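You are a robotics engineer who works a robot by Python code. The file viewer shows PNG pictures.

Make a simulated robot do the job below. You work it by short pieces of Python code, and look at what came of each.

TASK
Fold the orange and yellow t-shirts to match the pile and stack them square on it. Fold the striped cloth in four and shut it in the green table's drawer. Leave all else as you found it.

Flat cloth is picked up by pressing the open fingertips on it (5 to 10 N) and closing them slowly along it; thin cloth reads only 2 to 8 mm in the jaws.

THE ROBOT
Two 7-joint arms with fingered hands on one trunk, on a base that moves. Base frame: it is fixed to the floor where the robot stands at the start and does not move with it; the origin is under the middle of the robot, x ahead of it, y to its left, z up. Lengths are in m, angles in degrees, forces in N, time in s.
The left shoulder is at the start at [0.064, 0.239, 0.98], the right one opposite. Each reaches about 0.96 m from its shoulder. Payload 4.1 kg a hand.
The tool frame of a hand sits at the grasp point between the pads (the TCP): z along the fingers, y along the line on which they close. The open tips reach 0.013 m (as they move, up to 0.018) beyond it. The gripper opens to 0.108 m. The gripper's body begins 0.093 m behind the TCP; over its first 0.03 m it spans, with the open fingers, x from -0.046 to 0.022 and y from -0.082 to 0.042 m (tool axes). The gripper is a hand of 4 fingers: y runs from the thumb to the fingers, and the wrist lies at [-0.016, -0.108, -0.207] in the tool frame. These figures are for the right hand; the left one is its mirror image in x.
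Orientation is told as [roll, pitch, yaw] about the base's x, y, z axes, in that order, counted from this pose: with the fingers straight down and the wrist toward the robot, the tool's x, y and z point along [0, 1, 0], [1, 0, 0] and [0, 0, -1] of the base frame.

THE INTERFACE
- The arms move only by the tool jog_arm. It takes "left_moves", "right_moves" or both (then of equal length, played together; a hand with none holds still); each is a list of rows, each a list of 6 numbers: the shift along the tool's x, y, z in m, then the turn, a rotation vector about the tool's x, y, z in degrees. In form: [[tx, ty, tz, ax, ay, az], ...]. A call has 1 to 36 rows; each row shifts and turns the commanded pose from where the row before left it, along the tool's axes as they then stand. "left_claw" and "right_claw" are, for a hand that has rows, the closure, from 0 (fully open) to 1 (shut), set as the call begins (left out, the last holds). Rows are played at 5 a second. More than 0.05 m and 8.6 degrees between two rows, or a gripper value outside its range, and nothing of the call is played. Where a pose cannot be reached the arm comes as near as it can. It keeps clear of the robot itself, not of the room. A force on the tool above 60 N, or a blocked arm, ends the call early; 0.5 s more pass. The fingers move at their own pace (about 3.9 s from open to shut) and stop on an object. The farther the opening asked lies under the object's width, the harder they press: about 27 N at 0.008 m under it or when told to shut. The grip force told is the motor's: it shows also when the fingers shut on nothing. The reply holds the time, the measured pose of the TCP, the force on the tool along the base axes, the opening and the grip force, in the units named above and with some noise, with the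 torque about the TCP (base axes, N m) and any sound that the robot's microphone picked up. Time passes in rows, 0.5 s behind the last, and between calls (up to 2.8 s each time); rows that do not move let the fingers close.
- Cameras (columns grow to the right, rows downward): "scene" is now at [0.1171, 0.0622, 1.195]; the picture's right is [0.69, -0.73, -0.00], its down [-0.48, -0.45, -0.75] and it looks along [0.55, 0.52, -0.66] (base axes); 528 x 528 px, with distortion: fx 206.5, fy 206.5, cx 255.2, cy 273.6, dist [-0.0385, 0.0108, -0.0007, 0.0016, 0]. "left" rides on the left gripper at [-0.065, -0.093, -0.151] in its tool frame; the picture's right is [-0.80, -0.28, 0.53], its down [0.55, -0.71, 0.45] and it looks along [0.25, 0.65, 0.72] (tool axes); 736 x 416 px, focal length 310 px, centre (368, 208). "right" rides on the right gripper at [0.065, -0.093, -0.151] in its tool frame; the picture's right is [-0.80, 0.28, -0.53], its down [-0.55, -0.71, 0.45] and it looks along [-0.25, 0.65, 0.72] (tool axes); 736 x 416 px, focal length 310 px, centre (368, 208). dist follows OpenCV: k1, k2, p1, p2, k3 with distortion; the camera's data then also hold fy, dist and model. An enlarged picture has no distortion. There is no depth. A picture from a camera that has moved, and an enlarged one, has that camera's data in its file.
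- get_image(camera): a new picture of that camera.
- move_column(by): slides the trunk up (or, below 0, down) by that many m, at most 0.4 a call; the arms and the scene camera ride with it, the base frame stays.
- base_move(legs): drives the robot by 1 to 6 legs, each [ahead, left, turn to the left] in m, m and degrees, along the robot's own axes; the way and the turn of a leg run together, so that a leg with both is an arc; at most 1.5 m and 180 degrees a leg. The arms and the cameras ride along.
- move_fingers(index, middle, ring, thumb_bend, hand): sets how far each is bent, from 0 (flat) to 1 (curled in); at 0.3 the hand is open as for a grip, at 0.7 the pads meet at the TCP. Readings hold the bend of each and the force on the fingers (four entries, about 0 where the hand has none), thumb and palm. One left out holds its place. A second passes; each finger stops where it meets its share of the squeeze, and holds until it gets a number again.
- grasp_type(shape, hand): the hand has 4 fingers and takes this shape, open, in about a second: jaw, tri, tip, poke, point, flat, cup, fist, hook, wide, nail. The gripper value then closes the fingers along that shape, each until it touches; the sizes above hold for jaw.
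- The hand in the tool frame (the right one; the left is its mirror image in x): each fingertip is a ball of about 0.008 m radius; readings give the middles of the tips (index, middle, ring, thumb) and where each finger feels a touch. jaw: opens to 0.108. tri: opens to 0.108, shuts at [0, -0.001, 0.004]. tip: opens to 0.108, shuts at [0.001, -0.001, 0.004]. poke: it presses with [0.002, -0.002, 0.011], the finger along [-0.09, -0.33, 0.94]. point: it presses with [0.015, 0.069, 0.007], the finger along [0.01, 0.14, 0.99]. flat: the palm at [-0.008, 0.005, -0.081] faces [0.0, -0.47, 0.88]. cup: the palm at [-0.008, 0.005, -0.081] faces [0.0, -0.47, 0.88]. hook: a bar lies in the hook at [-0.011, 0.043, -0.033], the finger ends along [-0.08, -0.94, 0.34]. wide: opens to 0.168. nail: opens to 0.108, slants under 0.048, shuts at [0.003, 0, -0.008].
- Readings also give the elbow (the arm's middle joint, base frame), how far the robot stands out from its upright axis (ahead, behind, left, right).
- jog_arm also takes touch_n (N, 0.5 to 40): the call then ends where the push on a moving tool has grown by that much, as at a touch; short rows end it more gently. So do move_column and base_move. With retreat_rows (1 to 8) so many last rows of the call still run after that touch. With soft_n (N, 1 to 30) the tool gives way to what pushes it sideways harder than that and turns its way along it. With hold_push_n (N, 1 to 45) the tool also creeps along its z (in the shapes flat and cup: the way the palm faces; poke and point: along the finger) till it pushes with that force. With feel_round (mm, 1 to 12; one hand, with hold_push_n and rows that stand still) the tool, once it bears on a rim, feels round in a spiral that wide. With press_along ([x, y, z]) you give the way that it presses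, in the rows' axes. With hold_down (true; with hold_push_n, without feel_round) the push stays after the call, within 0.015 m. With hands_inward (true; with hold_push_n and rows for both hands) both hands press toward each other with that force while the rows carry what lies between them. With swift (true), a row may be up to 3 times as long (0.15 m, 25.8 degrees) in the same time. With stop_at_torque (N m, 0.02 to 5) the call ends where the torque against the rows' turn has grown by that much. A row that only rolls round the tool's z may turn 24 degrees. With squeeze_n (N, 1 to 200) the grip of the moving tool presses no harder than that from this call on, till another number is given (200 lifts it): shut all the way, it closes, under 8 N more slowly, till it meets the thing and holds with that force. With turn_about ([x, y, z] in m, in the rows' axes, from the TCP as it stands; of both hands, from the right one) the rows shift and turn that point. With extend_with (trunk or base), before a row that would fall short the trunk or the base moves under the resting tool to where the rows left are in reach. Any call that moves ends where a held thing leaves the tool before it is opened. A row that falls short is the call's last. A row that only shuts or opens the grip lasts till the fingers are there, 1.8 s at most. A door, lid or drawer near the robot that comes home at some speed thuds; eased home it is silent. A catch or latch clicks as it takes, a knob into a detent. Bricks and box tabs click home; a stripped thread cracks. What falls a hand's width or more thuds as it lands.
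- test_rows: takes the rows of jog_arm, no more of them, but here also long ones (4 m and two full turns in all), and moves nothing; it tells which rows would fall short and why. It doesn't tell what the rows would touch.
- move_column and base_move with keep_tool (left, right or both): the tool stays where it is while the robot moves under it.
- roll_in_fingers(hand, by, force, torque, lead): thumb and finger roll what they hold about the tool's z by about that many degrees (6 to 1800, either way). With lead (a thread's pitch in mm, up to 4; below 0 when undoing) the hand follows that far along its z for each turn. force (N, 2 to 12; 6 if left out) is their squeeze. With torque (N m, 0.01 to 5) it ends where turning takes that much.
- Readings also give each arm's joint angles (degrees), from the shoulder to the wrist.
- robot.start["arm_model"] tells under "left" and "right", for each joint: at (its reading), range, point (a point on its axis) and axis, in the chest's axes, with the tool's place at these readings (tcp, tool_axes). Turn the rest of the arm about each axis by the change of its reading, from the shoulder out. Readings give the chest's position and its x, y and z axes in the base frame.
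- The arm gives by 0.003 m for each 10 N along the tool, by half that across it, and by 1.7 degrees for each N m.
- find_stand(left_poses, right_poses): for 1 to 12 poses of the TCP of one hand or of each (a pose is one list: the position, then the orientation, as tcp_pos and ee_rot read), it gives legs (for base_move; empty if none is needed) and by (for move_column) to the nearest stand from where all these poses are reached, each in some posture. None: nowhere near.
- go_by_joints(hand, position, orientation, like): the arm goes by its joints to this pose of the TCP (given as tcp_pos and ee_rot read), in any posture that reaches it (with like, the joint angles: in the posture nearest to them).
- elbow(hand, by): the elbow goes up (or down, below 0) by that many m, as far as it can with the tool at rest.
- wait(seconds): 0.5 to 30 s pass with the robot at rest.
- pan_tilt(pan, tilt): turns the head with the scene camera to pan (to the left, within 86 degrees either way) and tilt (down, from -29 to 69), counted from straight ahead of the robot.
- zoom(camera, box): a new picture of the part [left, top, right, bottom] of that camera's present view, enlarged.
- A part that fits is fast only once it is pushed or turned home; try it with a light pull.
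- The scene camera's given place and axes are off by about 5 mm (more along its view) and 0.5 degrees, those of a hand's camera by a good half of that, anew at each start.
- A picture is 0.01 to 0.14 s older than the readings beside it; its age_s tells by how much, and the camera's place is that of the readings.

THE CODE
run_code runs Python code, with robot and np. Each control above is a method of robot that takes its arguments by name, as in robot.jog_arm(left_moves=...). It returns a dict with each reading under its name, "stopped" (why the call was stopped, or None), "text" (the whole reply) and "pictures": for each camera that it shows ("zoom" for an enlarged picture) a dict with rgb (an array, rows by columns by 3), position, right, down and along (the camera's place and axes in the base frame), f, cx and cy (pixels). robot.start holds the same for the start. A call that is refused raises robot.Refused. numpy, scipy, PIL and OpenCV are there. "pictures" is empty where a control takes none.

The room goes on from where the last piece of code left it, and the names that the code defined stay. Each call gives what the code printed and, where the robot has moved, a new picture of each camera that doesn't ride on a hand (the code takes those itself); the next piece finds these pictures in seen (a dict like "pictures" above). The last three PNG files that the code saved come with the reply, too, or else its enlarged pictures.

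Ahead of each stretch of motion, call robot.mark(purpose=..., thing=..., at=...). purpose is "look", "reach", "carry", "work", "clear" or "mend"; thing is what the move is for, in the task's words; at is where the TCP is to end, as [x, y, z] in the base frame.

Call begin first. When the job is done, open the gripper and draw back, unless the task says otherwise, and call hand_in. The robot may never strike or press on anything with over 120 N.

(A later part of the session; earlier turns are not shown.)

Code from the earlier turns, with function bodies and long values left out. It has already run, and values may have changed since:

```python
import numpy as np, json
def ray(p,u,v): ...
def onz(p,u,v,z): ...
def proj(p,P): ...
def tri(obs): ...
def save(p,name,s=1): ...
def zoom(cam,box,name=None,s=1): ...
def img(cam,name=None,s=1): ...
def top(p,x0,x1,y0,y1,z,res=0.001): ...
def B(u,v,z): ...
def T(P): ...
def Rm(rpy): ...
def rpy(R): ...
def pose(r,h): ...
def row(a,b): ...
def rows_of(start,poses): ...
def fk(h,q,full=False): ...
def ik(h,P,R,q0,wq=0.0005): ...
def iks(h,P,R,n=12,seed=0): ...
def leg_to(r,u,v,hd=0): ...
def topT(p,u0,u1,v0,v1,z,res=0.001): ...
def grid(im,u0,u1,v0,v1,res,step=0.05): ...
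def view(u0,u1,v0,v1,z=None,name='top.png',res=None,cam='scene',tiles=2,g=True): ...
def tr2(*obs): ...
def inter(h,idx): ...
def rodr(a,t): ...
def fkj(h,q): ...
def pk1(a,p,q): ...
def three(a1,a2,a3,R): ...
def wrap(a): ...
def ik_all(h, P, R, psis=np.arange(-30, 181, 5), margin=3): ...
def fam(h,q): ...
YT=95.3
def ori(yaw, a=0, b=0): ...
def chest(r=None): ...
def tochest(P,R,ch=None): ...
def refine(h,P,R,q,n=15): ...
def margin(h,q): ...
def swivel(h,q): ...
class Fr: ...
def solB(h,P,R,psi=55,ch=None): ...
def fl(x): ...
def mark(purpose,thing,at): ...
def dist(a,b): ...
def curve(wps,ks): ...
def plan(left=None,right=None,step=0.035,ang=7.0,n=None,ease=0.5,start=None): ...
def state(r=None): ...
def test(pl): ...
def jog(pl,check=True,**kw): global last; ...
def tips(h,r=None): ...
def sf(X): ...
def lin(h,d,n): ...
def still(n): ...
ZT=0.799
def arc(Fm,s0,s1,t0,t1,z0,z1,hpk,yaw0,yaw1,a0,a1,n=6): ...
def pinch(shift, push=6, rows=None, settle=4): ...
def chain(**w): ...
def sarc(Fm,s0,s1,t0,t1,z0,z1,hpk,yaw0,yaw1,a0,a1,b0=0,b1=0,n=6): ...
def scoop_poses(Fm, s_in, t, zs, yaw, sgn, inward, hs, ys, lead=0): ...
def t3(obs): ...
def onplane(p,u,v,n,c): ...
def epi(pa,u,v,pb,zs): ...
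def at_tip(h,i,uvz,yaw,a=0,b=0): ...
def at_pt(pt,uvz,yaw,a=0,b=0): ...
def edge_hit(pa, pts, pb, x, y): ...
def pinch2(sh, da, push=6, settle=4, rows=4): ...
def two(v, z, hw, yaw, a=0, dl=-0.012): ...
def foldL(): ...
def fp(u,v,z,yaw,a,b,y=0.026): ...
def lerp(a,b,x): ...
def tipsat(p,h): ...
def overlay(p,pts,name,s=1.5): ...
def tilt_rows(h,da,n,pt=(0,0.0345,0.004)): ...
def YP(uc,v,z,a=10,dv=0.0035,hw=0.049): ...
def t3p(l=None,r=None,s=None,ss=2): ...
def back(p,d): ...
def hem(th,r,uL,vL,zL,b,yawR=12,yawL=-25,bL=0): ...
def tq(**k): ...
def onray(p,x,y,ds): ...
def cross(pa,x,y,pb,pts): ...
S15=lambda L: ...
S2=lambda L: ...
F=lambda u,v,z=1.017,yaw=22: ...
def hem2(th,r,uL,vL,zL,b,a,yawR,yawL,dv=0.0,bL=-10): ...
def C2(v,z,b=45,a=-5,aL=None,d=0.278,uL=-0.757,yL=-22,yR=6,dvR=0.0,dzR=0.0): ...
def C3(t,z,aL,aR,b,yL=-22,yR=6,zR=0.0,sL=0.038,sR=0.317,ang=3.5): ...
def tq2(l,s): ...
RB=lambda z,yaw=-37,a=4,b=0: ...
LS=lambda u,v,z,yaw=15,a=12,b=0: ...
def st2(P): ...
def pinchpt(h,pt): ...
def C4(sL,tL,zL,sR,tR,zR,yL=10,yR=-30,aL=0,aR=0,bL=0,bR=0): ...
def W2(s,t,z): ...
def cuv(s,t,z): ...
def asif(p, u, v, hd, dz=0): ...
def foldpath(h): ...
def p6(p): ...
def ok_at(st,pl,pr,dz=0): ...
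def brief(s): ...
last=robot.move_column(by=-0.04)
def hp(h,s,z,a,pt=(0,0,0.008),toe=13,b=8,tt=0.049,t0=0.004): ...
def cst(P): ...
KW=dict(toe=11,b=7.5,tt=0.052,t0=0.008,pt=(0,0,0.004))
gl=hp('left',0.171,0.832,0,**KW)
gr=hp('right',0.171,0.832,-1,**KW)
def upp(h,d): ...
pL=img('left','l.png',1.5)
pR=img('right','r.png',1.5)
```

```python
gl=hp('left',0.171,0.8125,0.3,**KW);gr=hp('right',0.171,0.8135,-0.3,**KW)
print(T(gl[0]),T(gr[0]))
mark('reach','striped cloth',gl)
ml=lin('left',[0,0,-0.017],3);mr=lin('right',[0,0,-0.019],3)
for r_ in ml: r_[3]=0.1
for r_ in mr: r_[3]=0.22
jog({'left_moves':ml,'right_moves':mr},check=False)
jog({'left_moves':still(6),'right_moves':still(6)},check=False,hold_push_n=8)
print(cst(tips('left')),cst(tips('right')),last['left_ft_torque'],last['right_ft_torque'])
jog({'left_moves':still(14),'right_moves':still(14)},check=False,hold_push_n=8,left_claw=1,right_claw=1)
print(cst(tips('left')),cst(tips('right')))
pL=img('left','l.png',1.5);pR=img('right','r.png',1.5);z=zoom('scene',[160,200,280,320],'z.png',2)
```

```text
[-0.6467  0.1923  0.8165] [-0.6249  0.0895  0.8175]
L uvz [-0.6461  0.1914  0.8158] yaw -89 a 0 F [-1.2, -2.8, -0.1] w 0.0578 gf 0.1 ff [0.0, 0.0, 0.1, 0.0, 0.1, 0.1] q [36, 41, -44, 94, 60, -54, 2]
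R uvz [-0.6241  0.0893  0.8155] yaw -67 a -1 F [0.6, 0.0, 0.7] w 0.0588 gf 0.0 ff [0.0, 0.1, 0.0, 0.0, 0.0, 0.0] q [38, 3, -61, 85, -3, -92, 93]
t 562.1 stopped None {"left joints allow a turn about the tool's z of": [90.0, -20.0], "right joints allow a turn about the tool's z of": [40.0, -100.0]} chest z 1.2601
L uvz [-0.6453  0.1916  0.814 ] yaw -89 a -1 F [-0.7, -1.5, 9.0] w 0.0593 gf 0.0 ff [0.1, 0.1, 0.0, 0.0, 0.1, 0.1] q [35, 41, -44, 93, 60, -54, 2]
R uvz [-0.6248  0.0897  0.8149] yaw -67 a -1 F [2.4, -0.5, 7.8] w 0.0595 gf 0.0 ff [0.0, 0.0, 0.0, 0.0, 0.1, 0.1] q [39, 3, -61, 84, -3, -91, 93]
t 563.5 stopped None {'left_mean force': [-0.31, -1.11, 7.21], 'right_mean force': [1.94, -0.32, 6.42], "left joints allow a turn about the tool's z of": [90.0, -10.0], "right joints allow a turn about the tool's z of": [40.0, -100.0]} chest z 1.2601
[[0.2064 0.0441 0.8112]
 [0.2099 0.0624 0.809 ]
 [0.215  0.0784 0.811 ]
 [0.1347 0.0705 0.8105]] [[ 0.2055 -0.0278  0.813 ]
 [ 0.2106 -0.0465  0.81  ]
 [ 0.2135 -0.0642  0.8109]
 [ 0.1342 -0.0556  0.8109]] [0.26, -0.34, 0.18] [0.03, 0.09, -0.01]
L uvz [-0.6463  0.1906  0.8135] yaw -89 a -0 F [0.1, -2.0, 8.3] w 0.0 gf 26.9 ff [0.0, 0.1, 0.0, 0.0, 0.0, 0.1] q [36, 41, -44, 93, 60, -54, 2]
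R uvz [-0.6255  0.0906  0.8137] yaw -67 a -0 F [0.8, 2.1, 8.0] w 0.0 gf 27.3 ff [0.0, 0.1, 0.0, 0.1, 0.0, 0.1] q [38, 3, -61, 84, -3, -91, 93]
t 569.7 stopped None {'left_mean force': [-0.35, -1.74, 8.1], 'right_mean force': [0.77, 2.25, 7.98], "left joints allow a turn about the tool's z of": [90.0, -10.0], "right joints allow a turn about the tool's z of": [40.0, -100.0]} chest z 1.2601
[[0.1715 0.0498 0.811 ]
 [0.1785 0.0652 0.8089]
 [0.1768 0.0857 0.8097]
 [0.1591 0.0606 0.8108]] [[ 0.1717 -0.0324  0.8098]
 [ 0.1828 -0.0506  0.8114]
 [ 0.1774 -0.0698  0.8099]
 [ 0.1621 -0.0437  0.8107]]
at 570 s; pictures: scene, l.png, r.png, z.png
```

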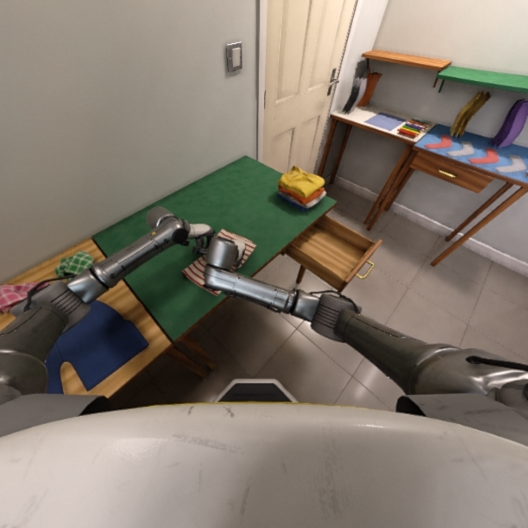

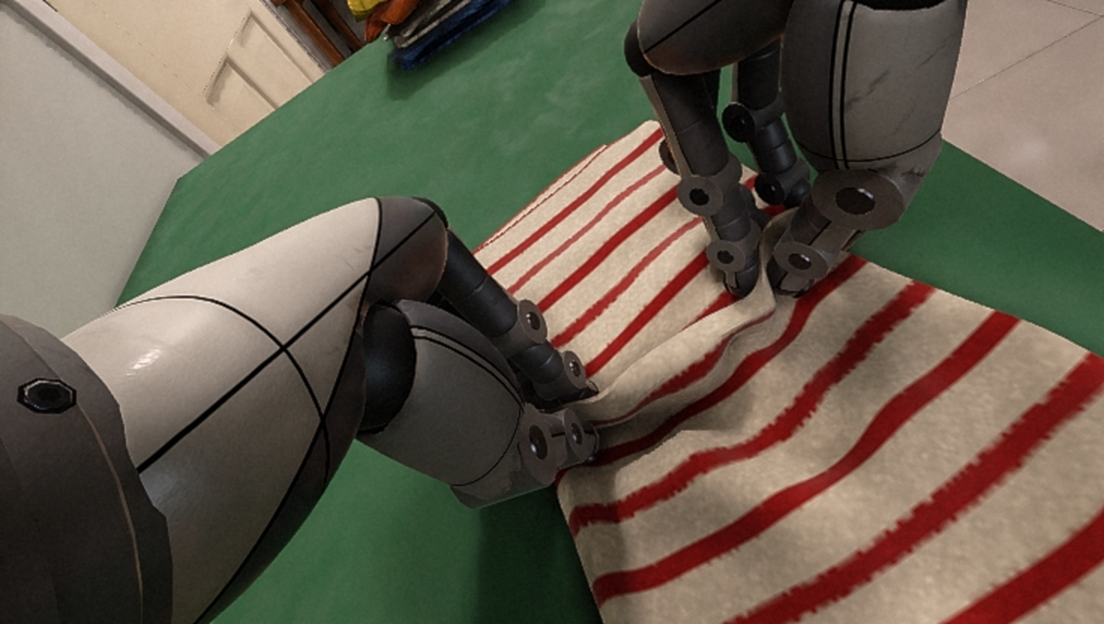

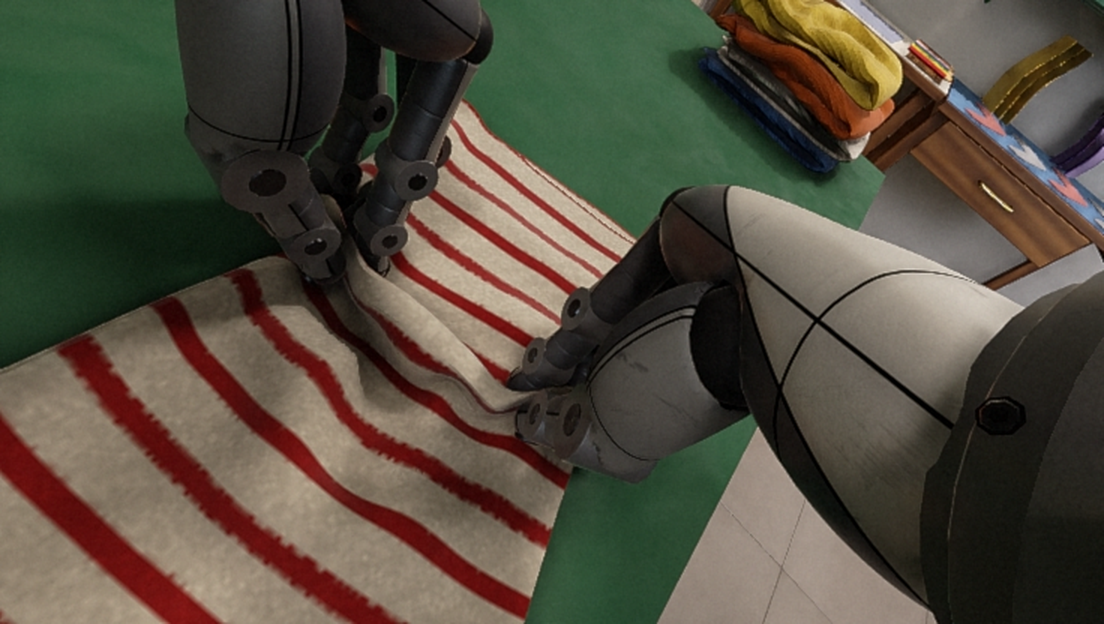

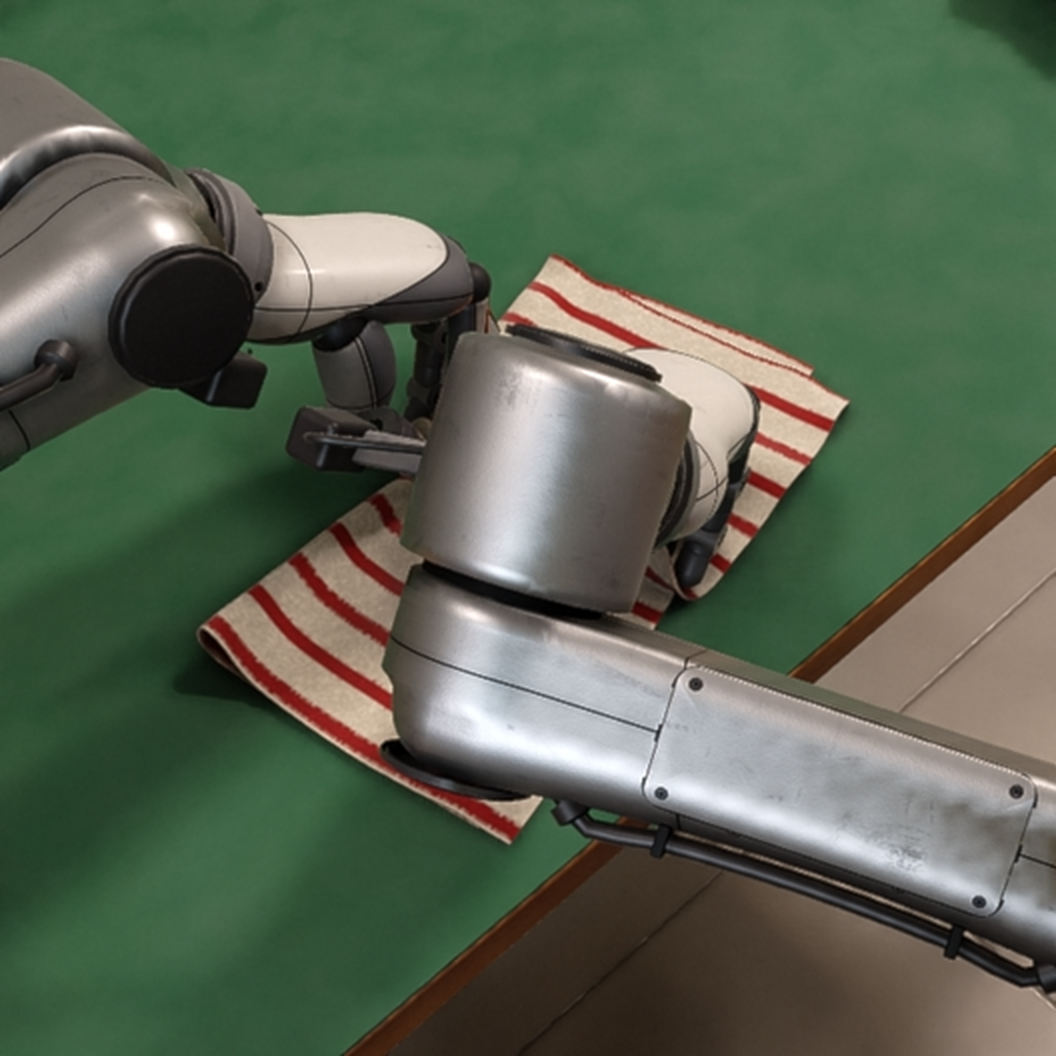

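```python
gl=upp('left',0.09);gr=upp('right',0.09)
mark('work','striped cloth',upp('left',0.2))
jog(plan(left=[gl],right=[gr],step=0.012))
pL=img('left','l.png',1.5);pR=img('right','r.png',1.5);z=zoom('scene',[160,190,280,310],'z.png',2)
```

```text
9 rows: ok
L uvz [-0.6462  0.1907  0.8986] yaw -89 a 0 F [-0.4, -0.6, -1.3] w 0.0 gf 27.3 ff [0.0, 0.0, 0.1, 0.0, 0.1, 0.0] q [39, 45, -41, 102, 62, -62, 8]
R uvz [-0.6248  0.09    0.8993] yaw -67 a -0 F [-0.9, 0.9, -0.5] w 0.0 gf 27.0 ff [0.0, 0.0, 0.1, 0.0, 0.0, 0.0] q [43, 2, -56, 93, 0, -103, 89]
t 572.0 stopped None {"left joints allow a turn about the tool's z of": [170.0, -20.0], "right joints allow a turn about the tool's z of": [30.0, -250.0]} chest z 1.2599
at 572 s; pictures: scene, l.png, r.png, z.png
```

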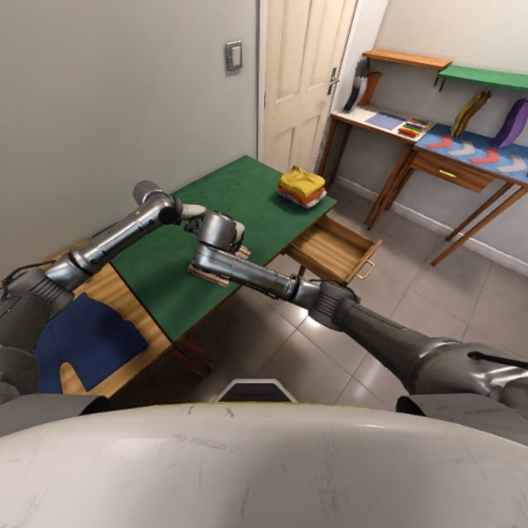

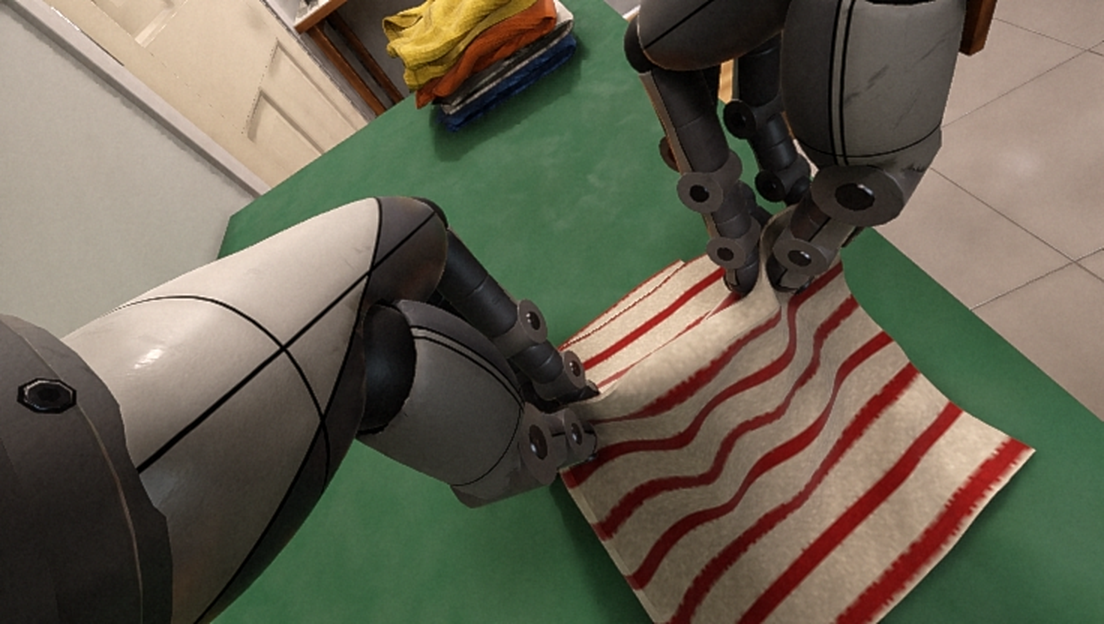

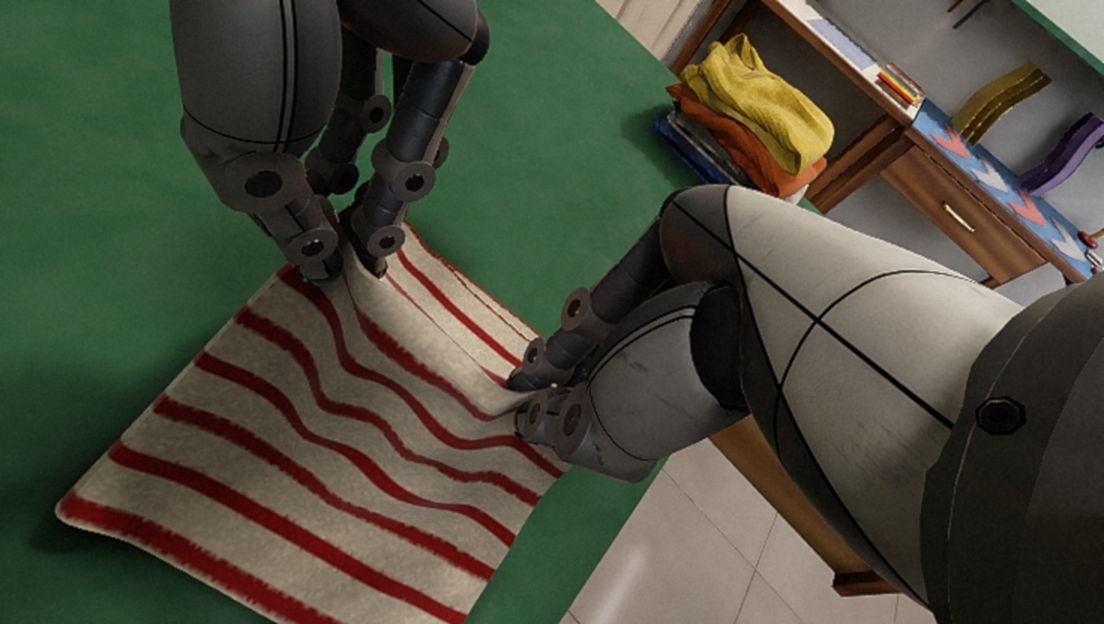

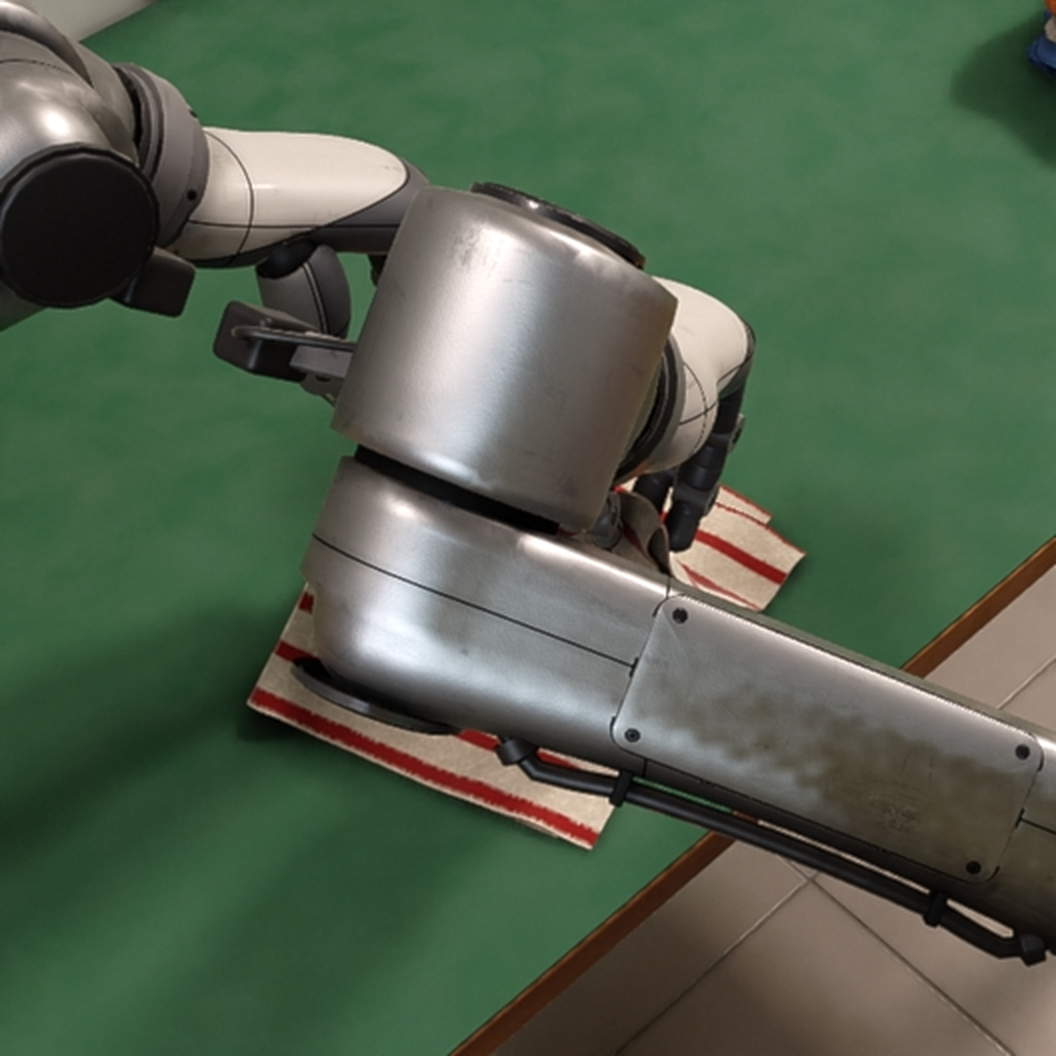

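```python
def pair(u,v,z,yaw,a=0,half=0.052,toe=11,b=7.5):
    # both TCP poses round a common middle; the pair is tilted as one by a
    Rp=ori(yaw,a,0);R0=ori(yaw,0,0);M=Rp@R0.T;out={}
    for h,sg in (('left',1),('right',-1)):
        out[h]=(B(u,v,z)+sg*half*R0[:,0],M@ori(yaw-sg*toe,0,-sg*b))
    return out
def pp(seq,**kw): return dict(left=[pair(*s,**kw)['left'] for s in seq],right=[pair(*s,**kw)['right'] for s in seq])
c0=(T(pose(last,'left')[0])+T(pose(last,'right')[0]))/2;print(c0)
q=pair(*c0,-78)
for h in q: print(dist(q[h],pose(last,h)))
lay=pp([(-0.218,-0.23,1.0,0),(-0.218,-0.235,0.87,0),(-0.218,-0.16,0.78,0,5),(-0.218,-0.09,0.70,0,10),(-0.218,-0.07,0.70,0,5),(-0.218,-0.12,0.85,0,0)])
for dz in (0,-0.05,-0.1):
  for v in (-0.64,-0.70,-0.76):
    print(dz,v,brief(ok_at((-0.218,v,0),lay['left'],lay['right'],dz)))
```

```text
[-0.6355  0.1404  0.8989]
(np.float64(0.0006188281536284437), np.float64(0.09999999999999991))
(np.float64(0.000618828153628476), np.float64(0.17325543476925948))
0 -0.64 l:1 joint 4, 6 at its end (1 is  0.044 | r:1 joint 4, 6 at its end (1 is  0.04
0 -0.7 ok
0 -0.76 ok
-0.05 -0.64 l:1, 2 joint 4, 6 at its end (1 is  0.076 | r:1, 2 joint 4, 6 at its end (1 is  0.068
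-0.05 -0.7 ok
-0.05 -0.76 ok
-0.1 -0.64 l:1, 2 joint 4, 6 at its end (1 is  0.1 | r:1, 2 joint 4, 6 at its end (1 is  0.091
-0.1 -0.7 l:1 joint 3, 4 at its end (1 is  0.007 | r:1, 2 joint 3, 4 at its end (1 is  0.012
-0.1 -0.76 ok
at 572 s; pictures: scene
```

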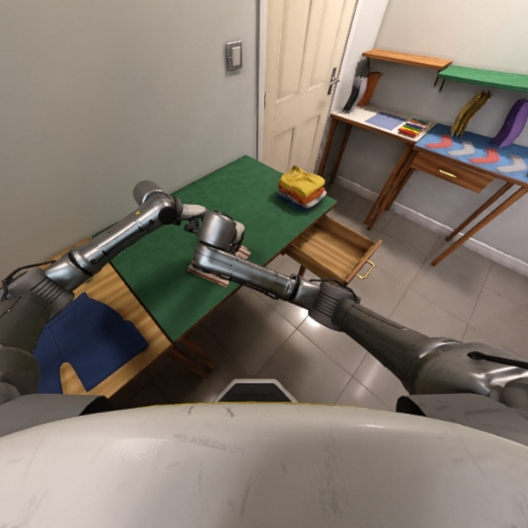

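```python
w=pp([(-0.6355,0.138,0.96,-78),(-0.637,0.10,1.0,-72),(-0.640,-0.05,1.005,-46.4)],half=0.053)
mark('work','striped cloth',w['left'][-1])
jog(plan(**w,step=0.018,ang=4))
pL=img('left','l.png',1.5);pR=img('right','r.png',1.5);z=zoom('scene',[195,210,315,330],'z.png',2)
```

```text
19 rows: ok
L uvz [-0.6762 -0.0112  1.0048] yaw -57 a 0 F [-0.2, -2.4, -0.6] w 0.0 gf 26.8 ff [0.0, 0.1, 0.0, 0.0, 0.0, 0.0] q [41, 34, -51, 140, 27, -103, 73]
R uvz [-0.6045 -0.0885  1.0051] yaw -36 a -0 F [-1.0, 1.8, 0.8] w 0.0 gf 27.2 ff [0.1, 0.1, 0.1, 0.0, 0.0, 0.1] q [39, 33, -50, 140, 26, -104, 72]
t 577.2 stopped None {"left joints allow a turn about the tool's z of": [260.0, -70.0], "right joints allow a turn about the tool's z of": [70.0, -260.0]} chest z 1.2602
at 578 s; pictures: scene, l.png, r.png, z.png
```

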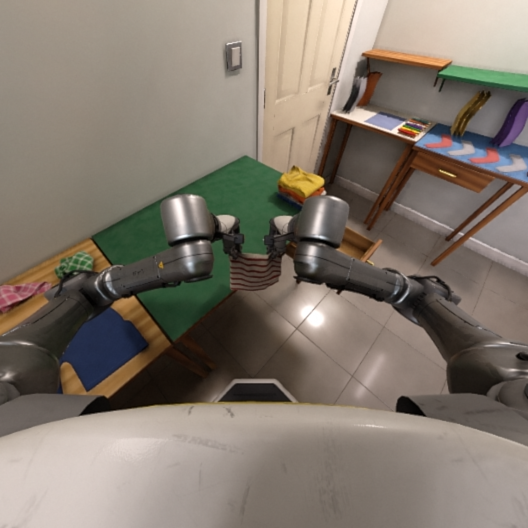

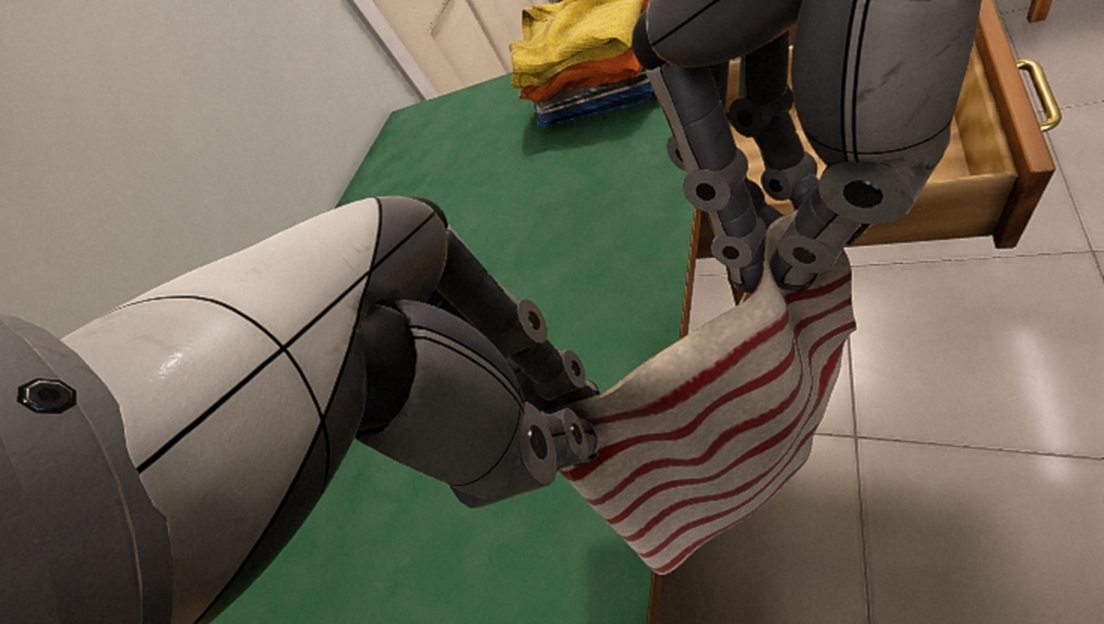

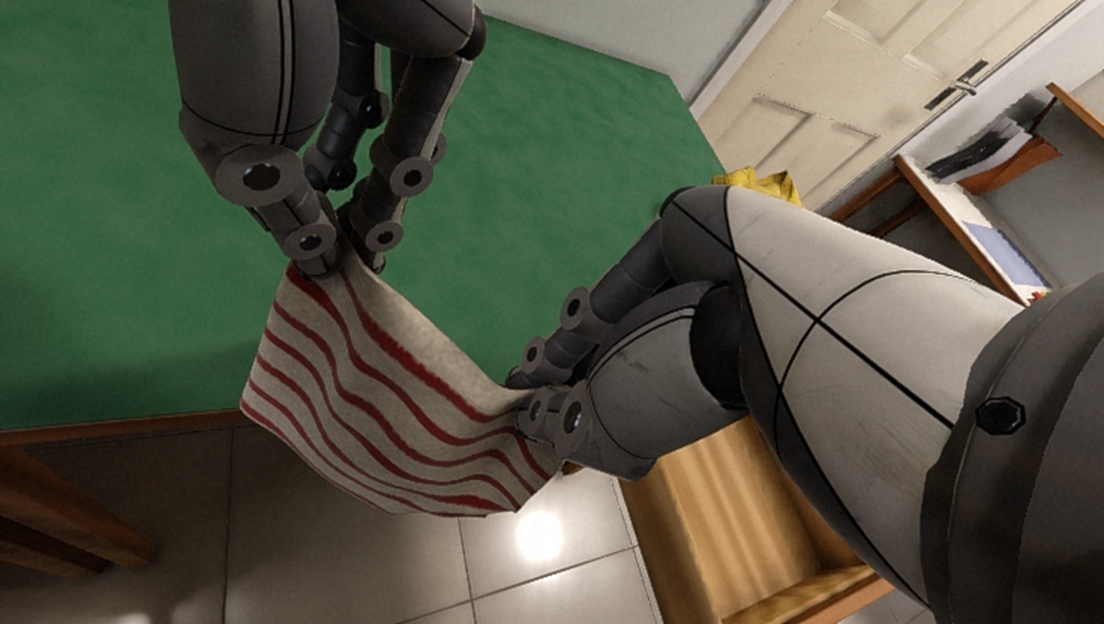

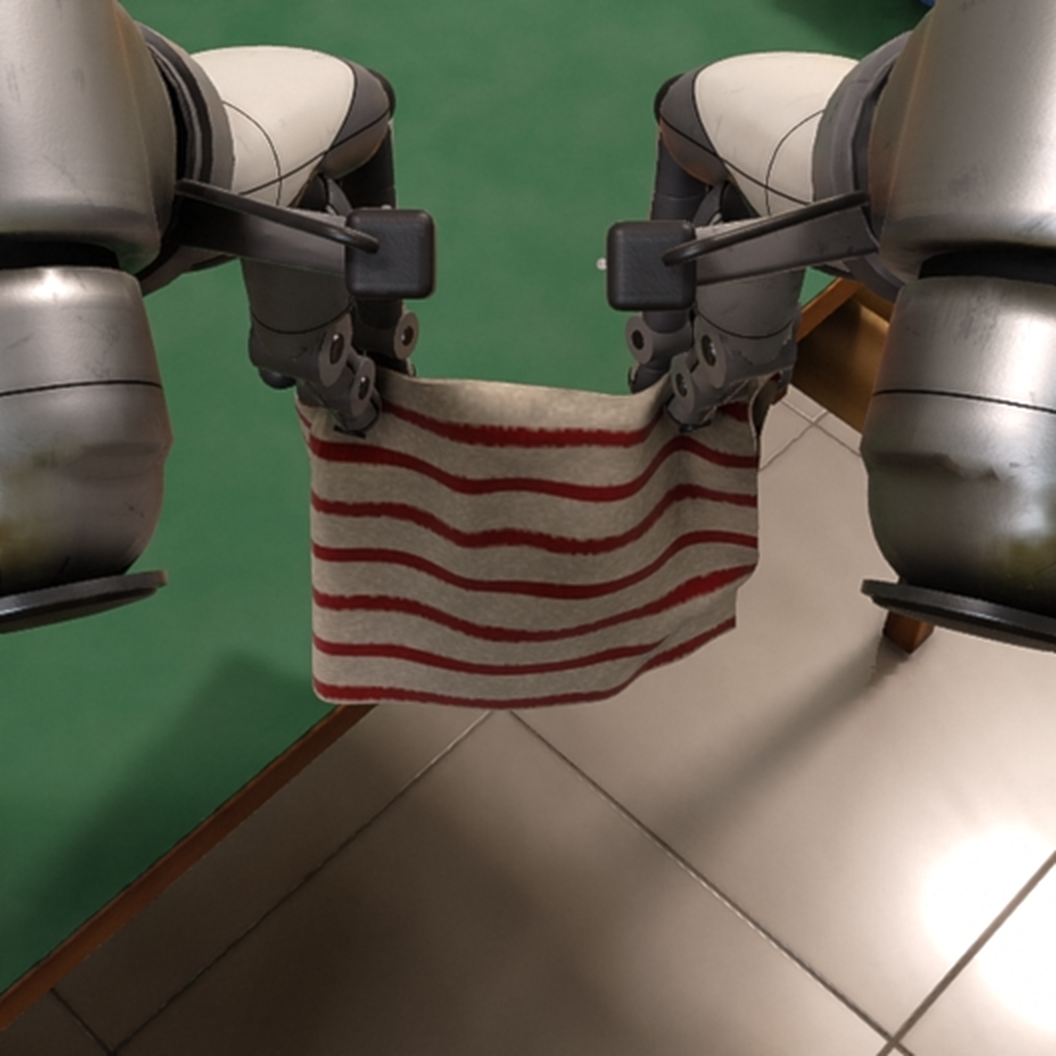

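```python
mark('carry','striped cloth',pair(-0.218,-0.23,1.005,0)['left'])
last=robot.base_move(legs=[leg_to(last,-0.218,-0.73,0)]);state()
x,y,h=last['robot x, y, heading'];print(T([x,y,0]),h-YT)
pL=img('left','l.png',1.5);pR=img('right','r.png',1.5);pS=zoom('scene',[195,210,315,330],'z.png',2)
```

```text
L uvz [-0.2657 -0.2287  1.005 ] yaw -11 a 0 F [0.9, -0.7, 0.6] w 0.0 gf 26.7 ff [0.0, 0.1, 0.1, 0.1, 0.0, 0.0] q [41, 34, -51, 140, 27, -103, 73]
R uvz [-0.1603 -0.2298  1.0051] yaw 11 a -0 F [-2.1, -0.9, -0.4] w 0.0 gf 26.7 ff [0.0, 0.0, 0.0, 0.0, 0.0, 0.0] q [39, 33, -50, 140, 26, -104, 72]
t 583.0 stopped None {'cut short': 'leg 1'} chest z 1.2602
[-0.2148 -0.7227  0.    ] 0.10000000000000853
at 584 s; pictures: scene, l.png, r.png, z.png
```

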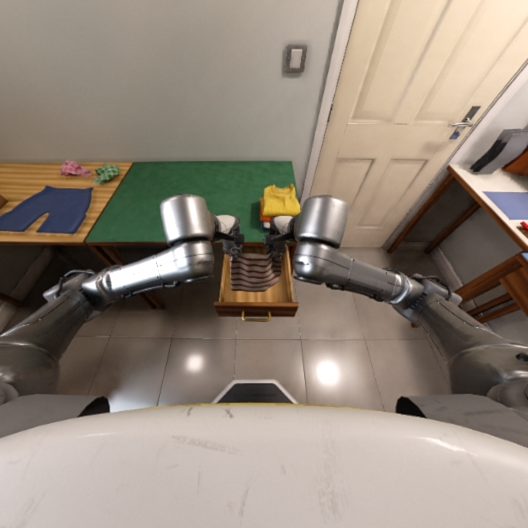

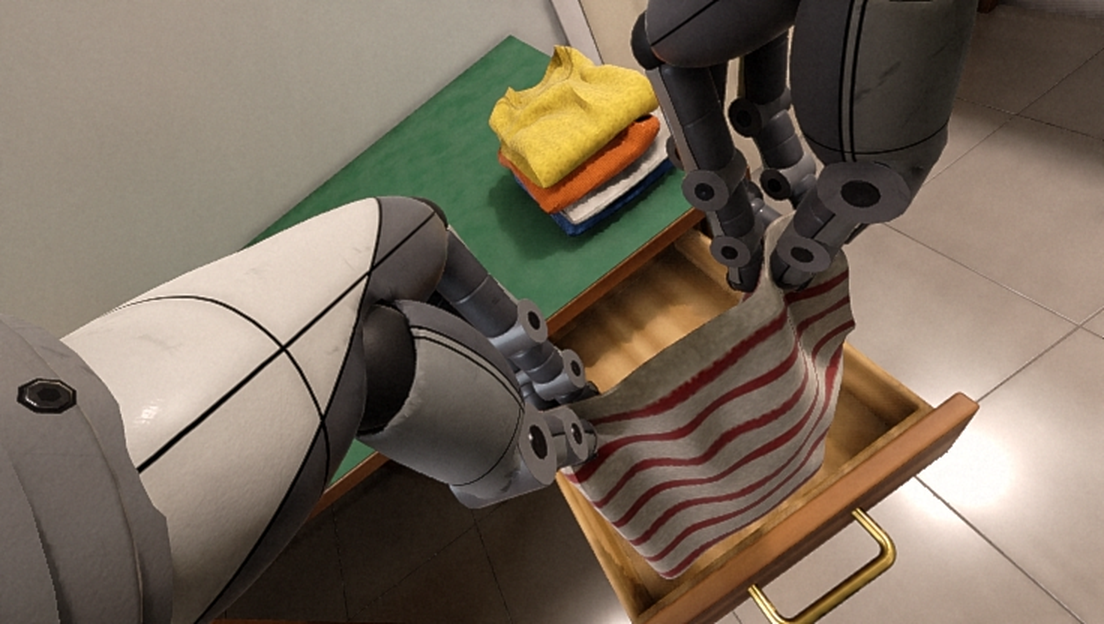

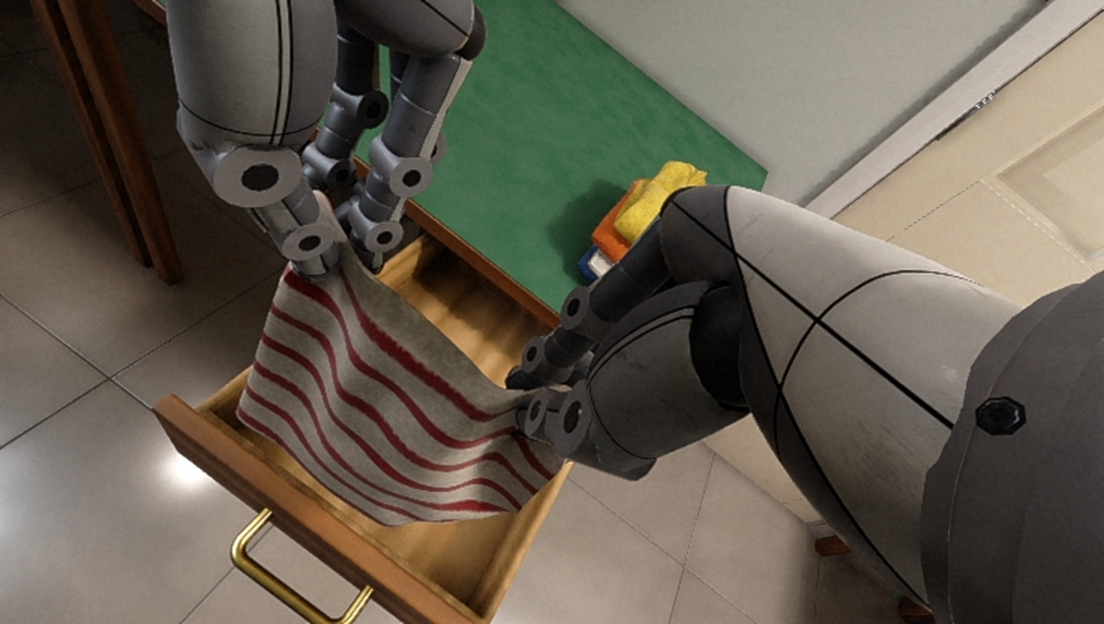

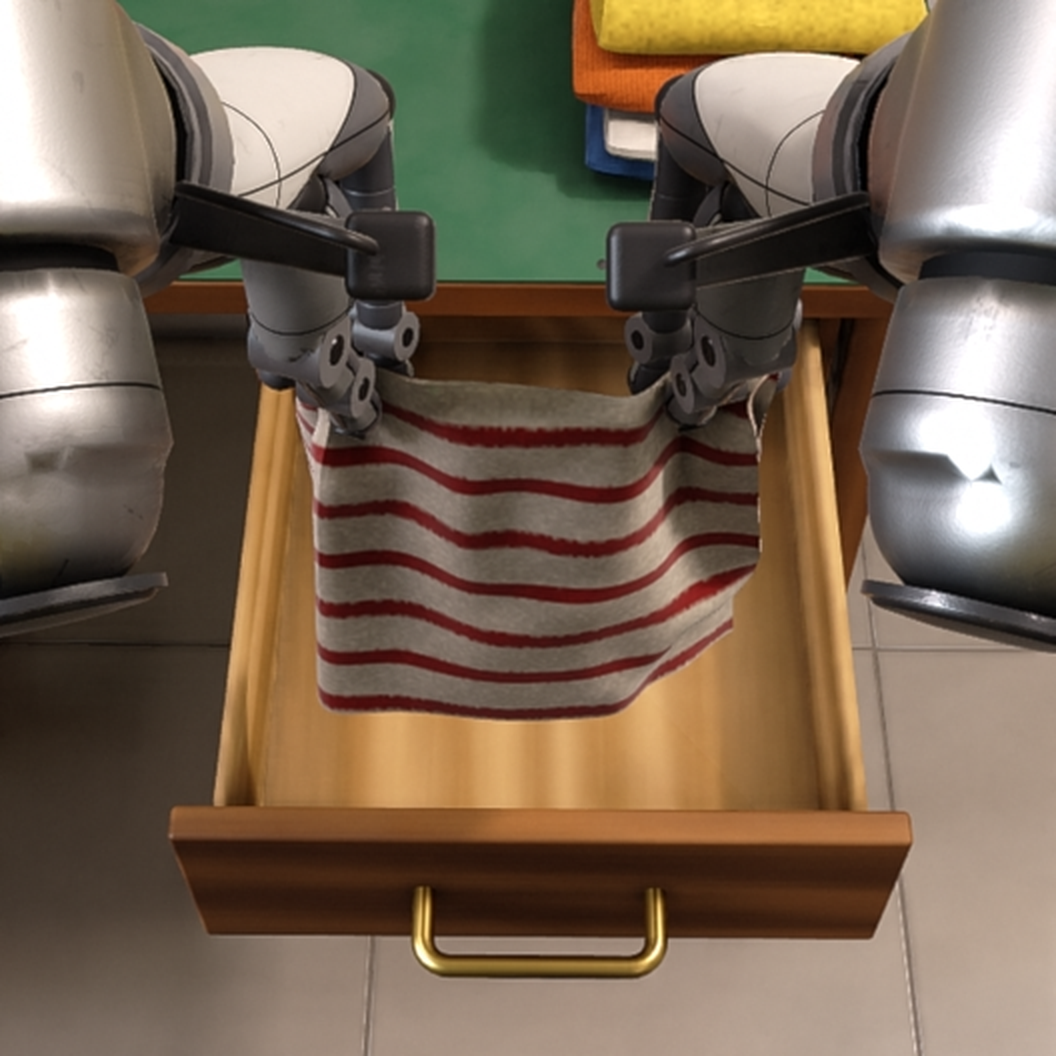

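```python
print(last['text'][:300])
print('panel FR',t3p(l=(978,404),s=(911,844)),'RR',t3p(l=(961,393),s=(909,812)))
print('panel FL',t3p(r=(154,409),s=(170,840)),'RL',t3p(r=(172,394),s=(173,807)))
print('posts',t3p(l=(753,591),r=(266,513),s=(423,890)),t3p(l=(859,512),r=(368,591),s=(655,892)))
print('hem left',t3p(l=(668,578),r=(238,417),s=(325,708)))
print('edge',[T(onz(pS,x/2,y/2,ZT)).round(4) for x,y in [(200,282),(520,282),(860,285)]],T(onz(pL,600/1.5,279/1.5,ZT)),T(onz(pR,500/1.5,268/1.5,ZT)))
a=zoom('scene',[215,265,260,310],'z1.png',2);b=zoom('scene',[255,265,300,310],'z2.png',2)
c=zoom('left',[480,180,700,400],'z3.png',2)
```

```text
clock: 583.0
left_tcp_pos: [0.5754, 0.4853, 1.005]
left_ee_rot: [-7.5, 0.2, 84.3]
left_force: [0.9, -0.7, 0.6]
left_ft_torque: [0.11, 0.04, 0.16]
left_gripper_width: 0.0
left_gripper_force: 26.7
left_shape: jaw
left_bend: [0.7, 0.71, 0.72, 0.68]
left_finger forces: [0.0, 0.1, 0.1, 0.1, 0.0, 0.0]
lef
panel FR (array([-0.0569, -0.2827,  0.77  ]), array([0.0013, 0.0013])) RR (array([-0.0585, -0.2717,  0.7752]), array([0.0001, 0.0001]))
panel FL (array([-0.3704, -0.27  ,  0.7388]), array([0.0012, 0.0012])) RL (array([-0.3703, -0.2558,  0.7418]), array([0.0012, 0.0012]))
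posts (array([-0.2594, -0.2821,  0.7161]), array([0.0041, 0.004 , 0.0032])) (array([-0.1584, -0.2836,  0.7213]), array([0.0031, 0.0035, 0.0027]))
hem left (array([-0.2903, -0.266 ,  0.8483]), array([0.0035, 0.0028, 0.0041]))
edge [array([-0.3781, -0.0007,  0.799 ]), array([-0.222 ,  0.0002,  0.799 ]), array([-0.0564, -0.0008,  0.799 ])] [-0.1918 -0.0067  0.799 ] [-0.2452  0.0034  0.799 ]
at 584 s; pictures: z1.png, z2.png, z3.png
```

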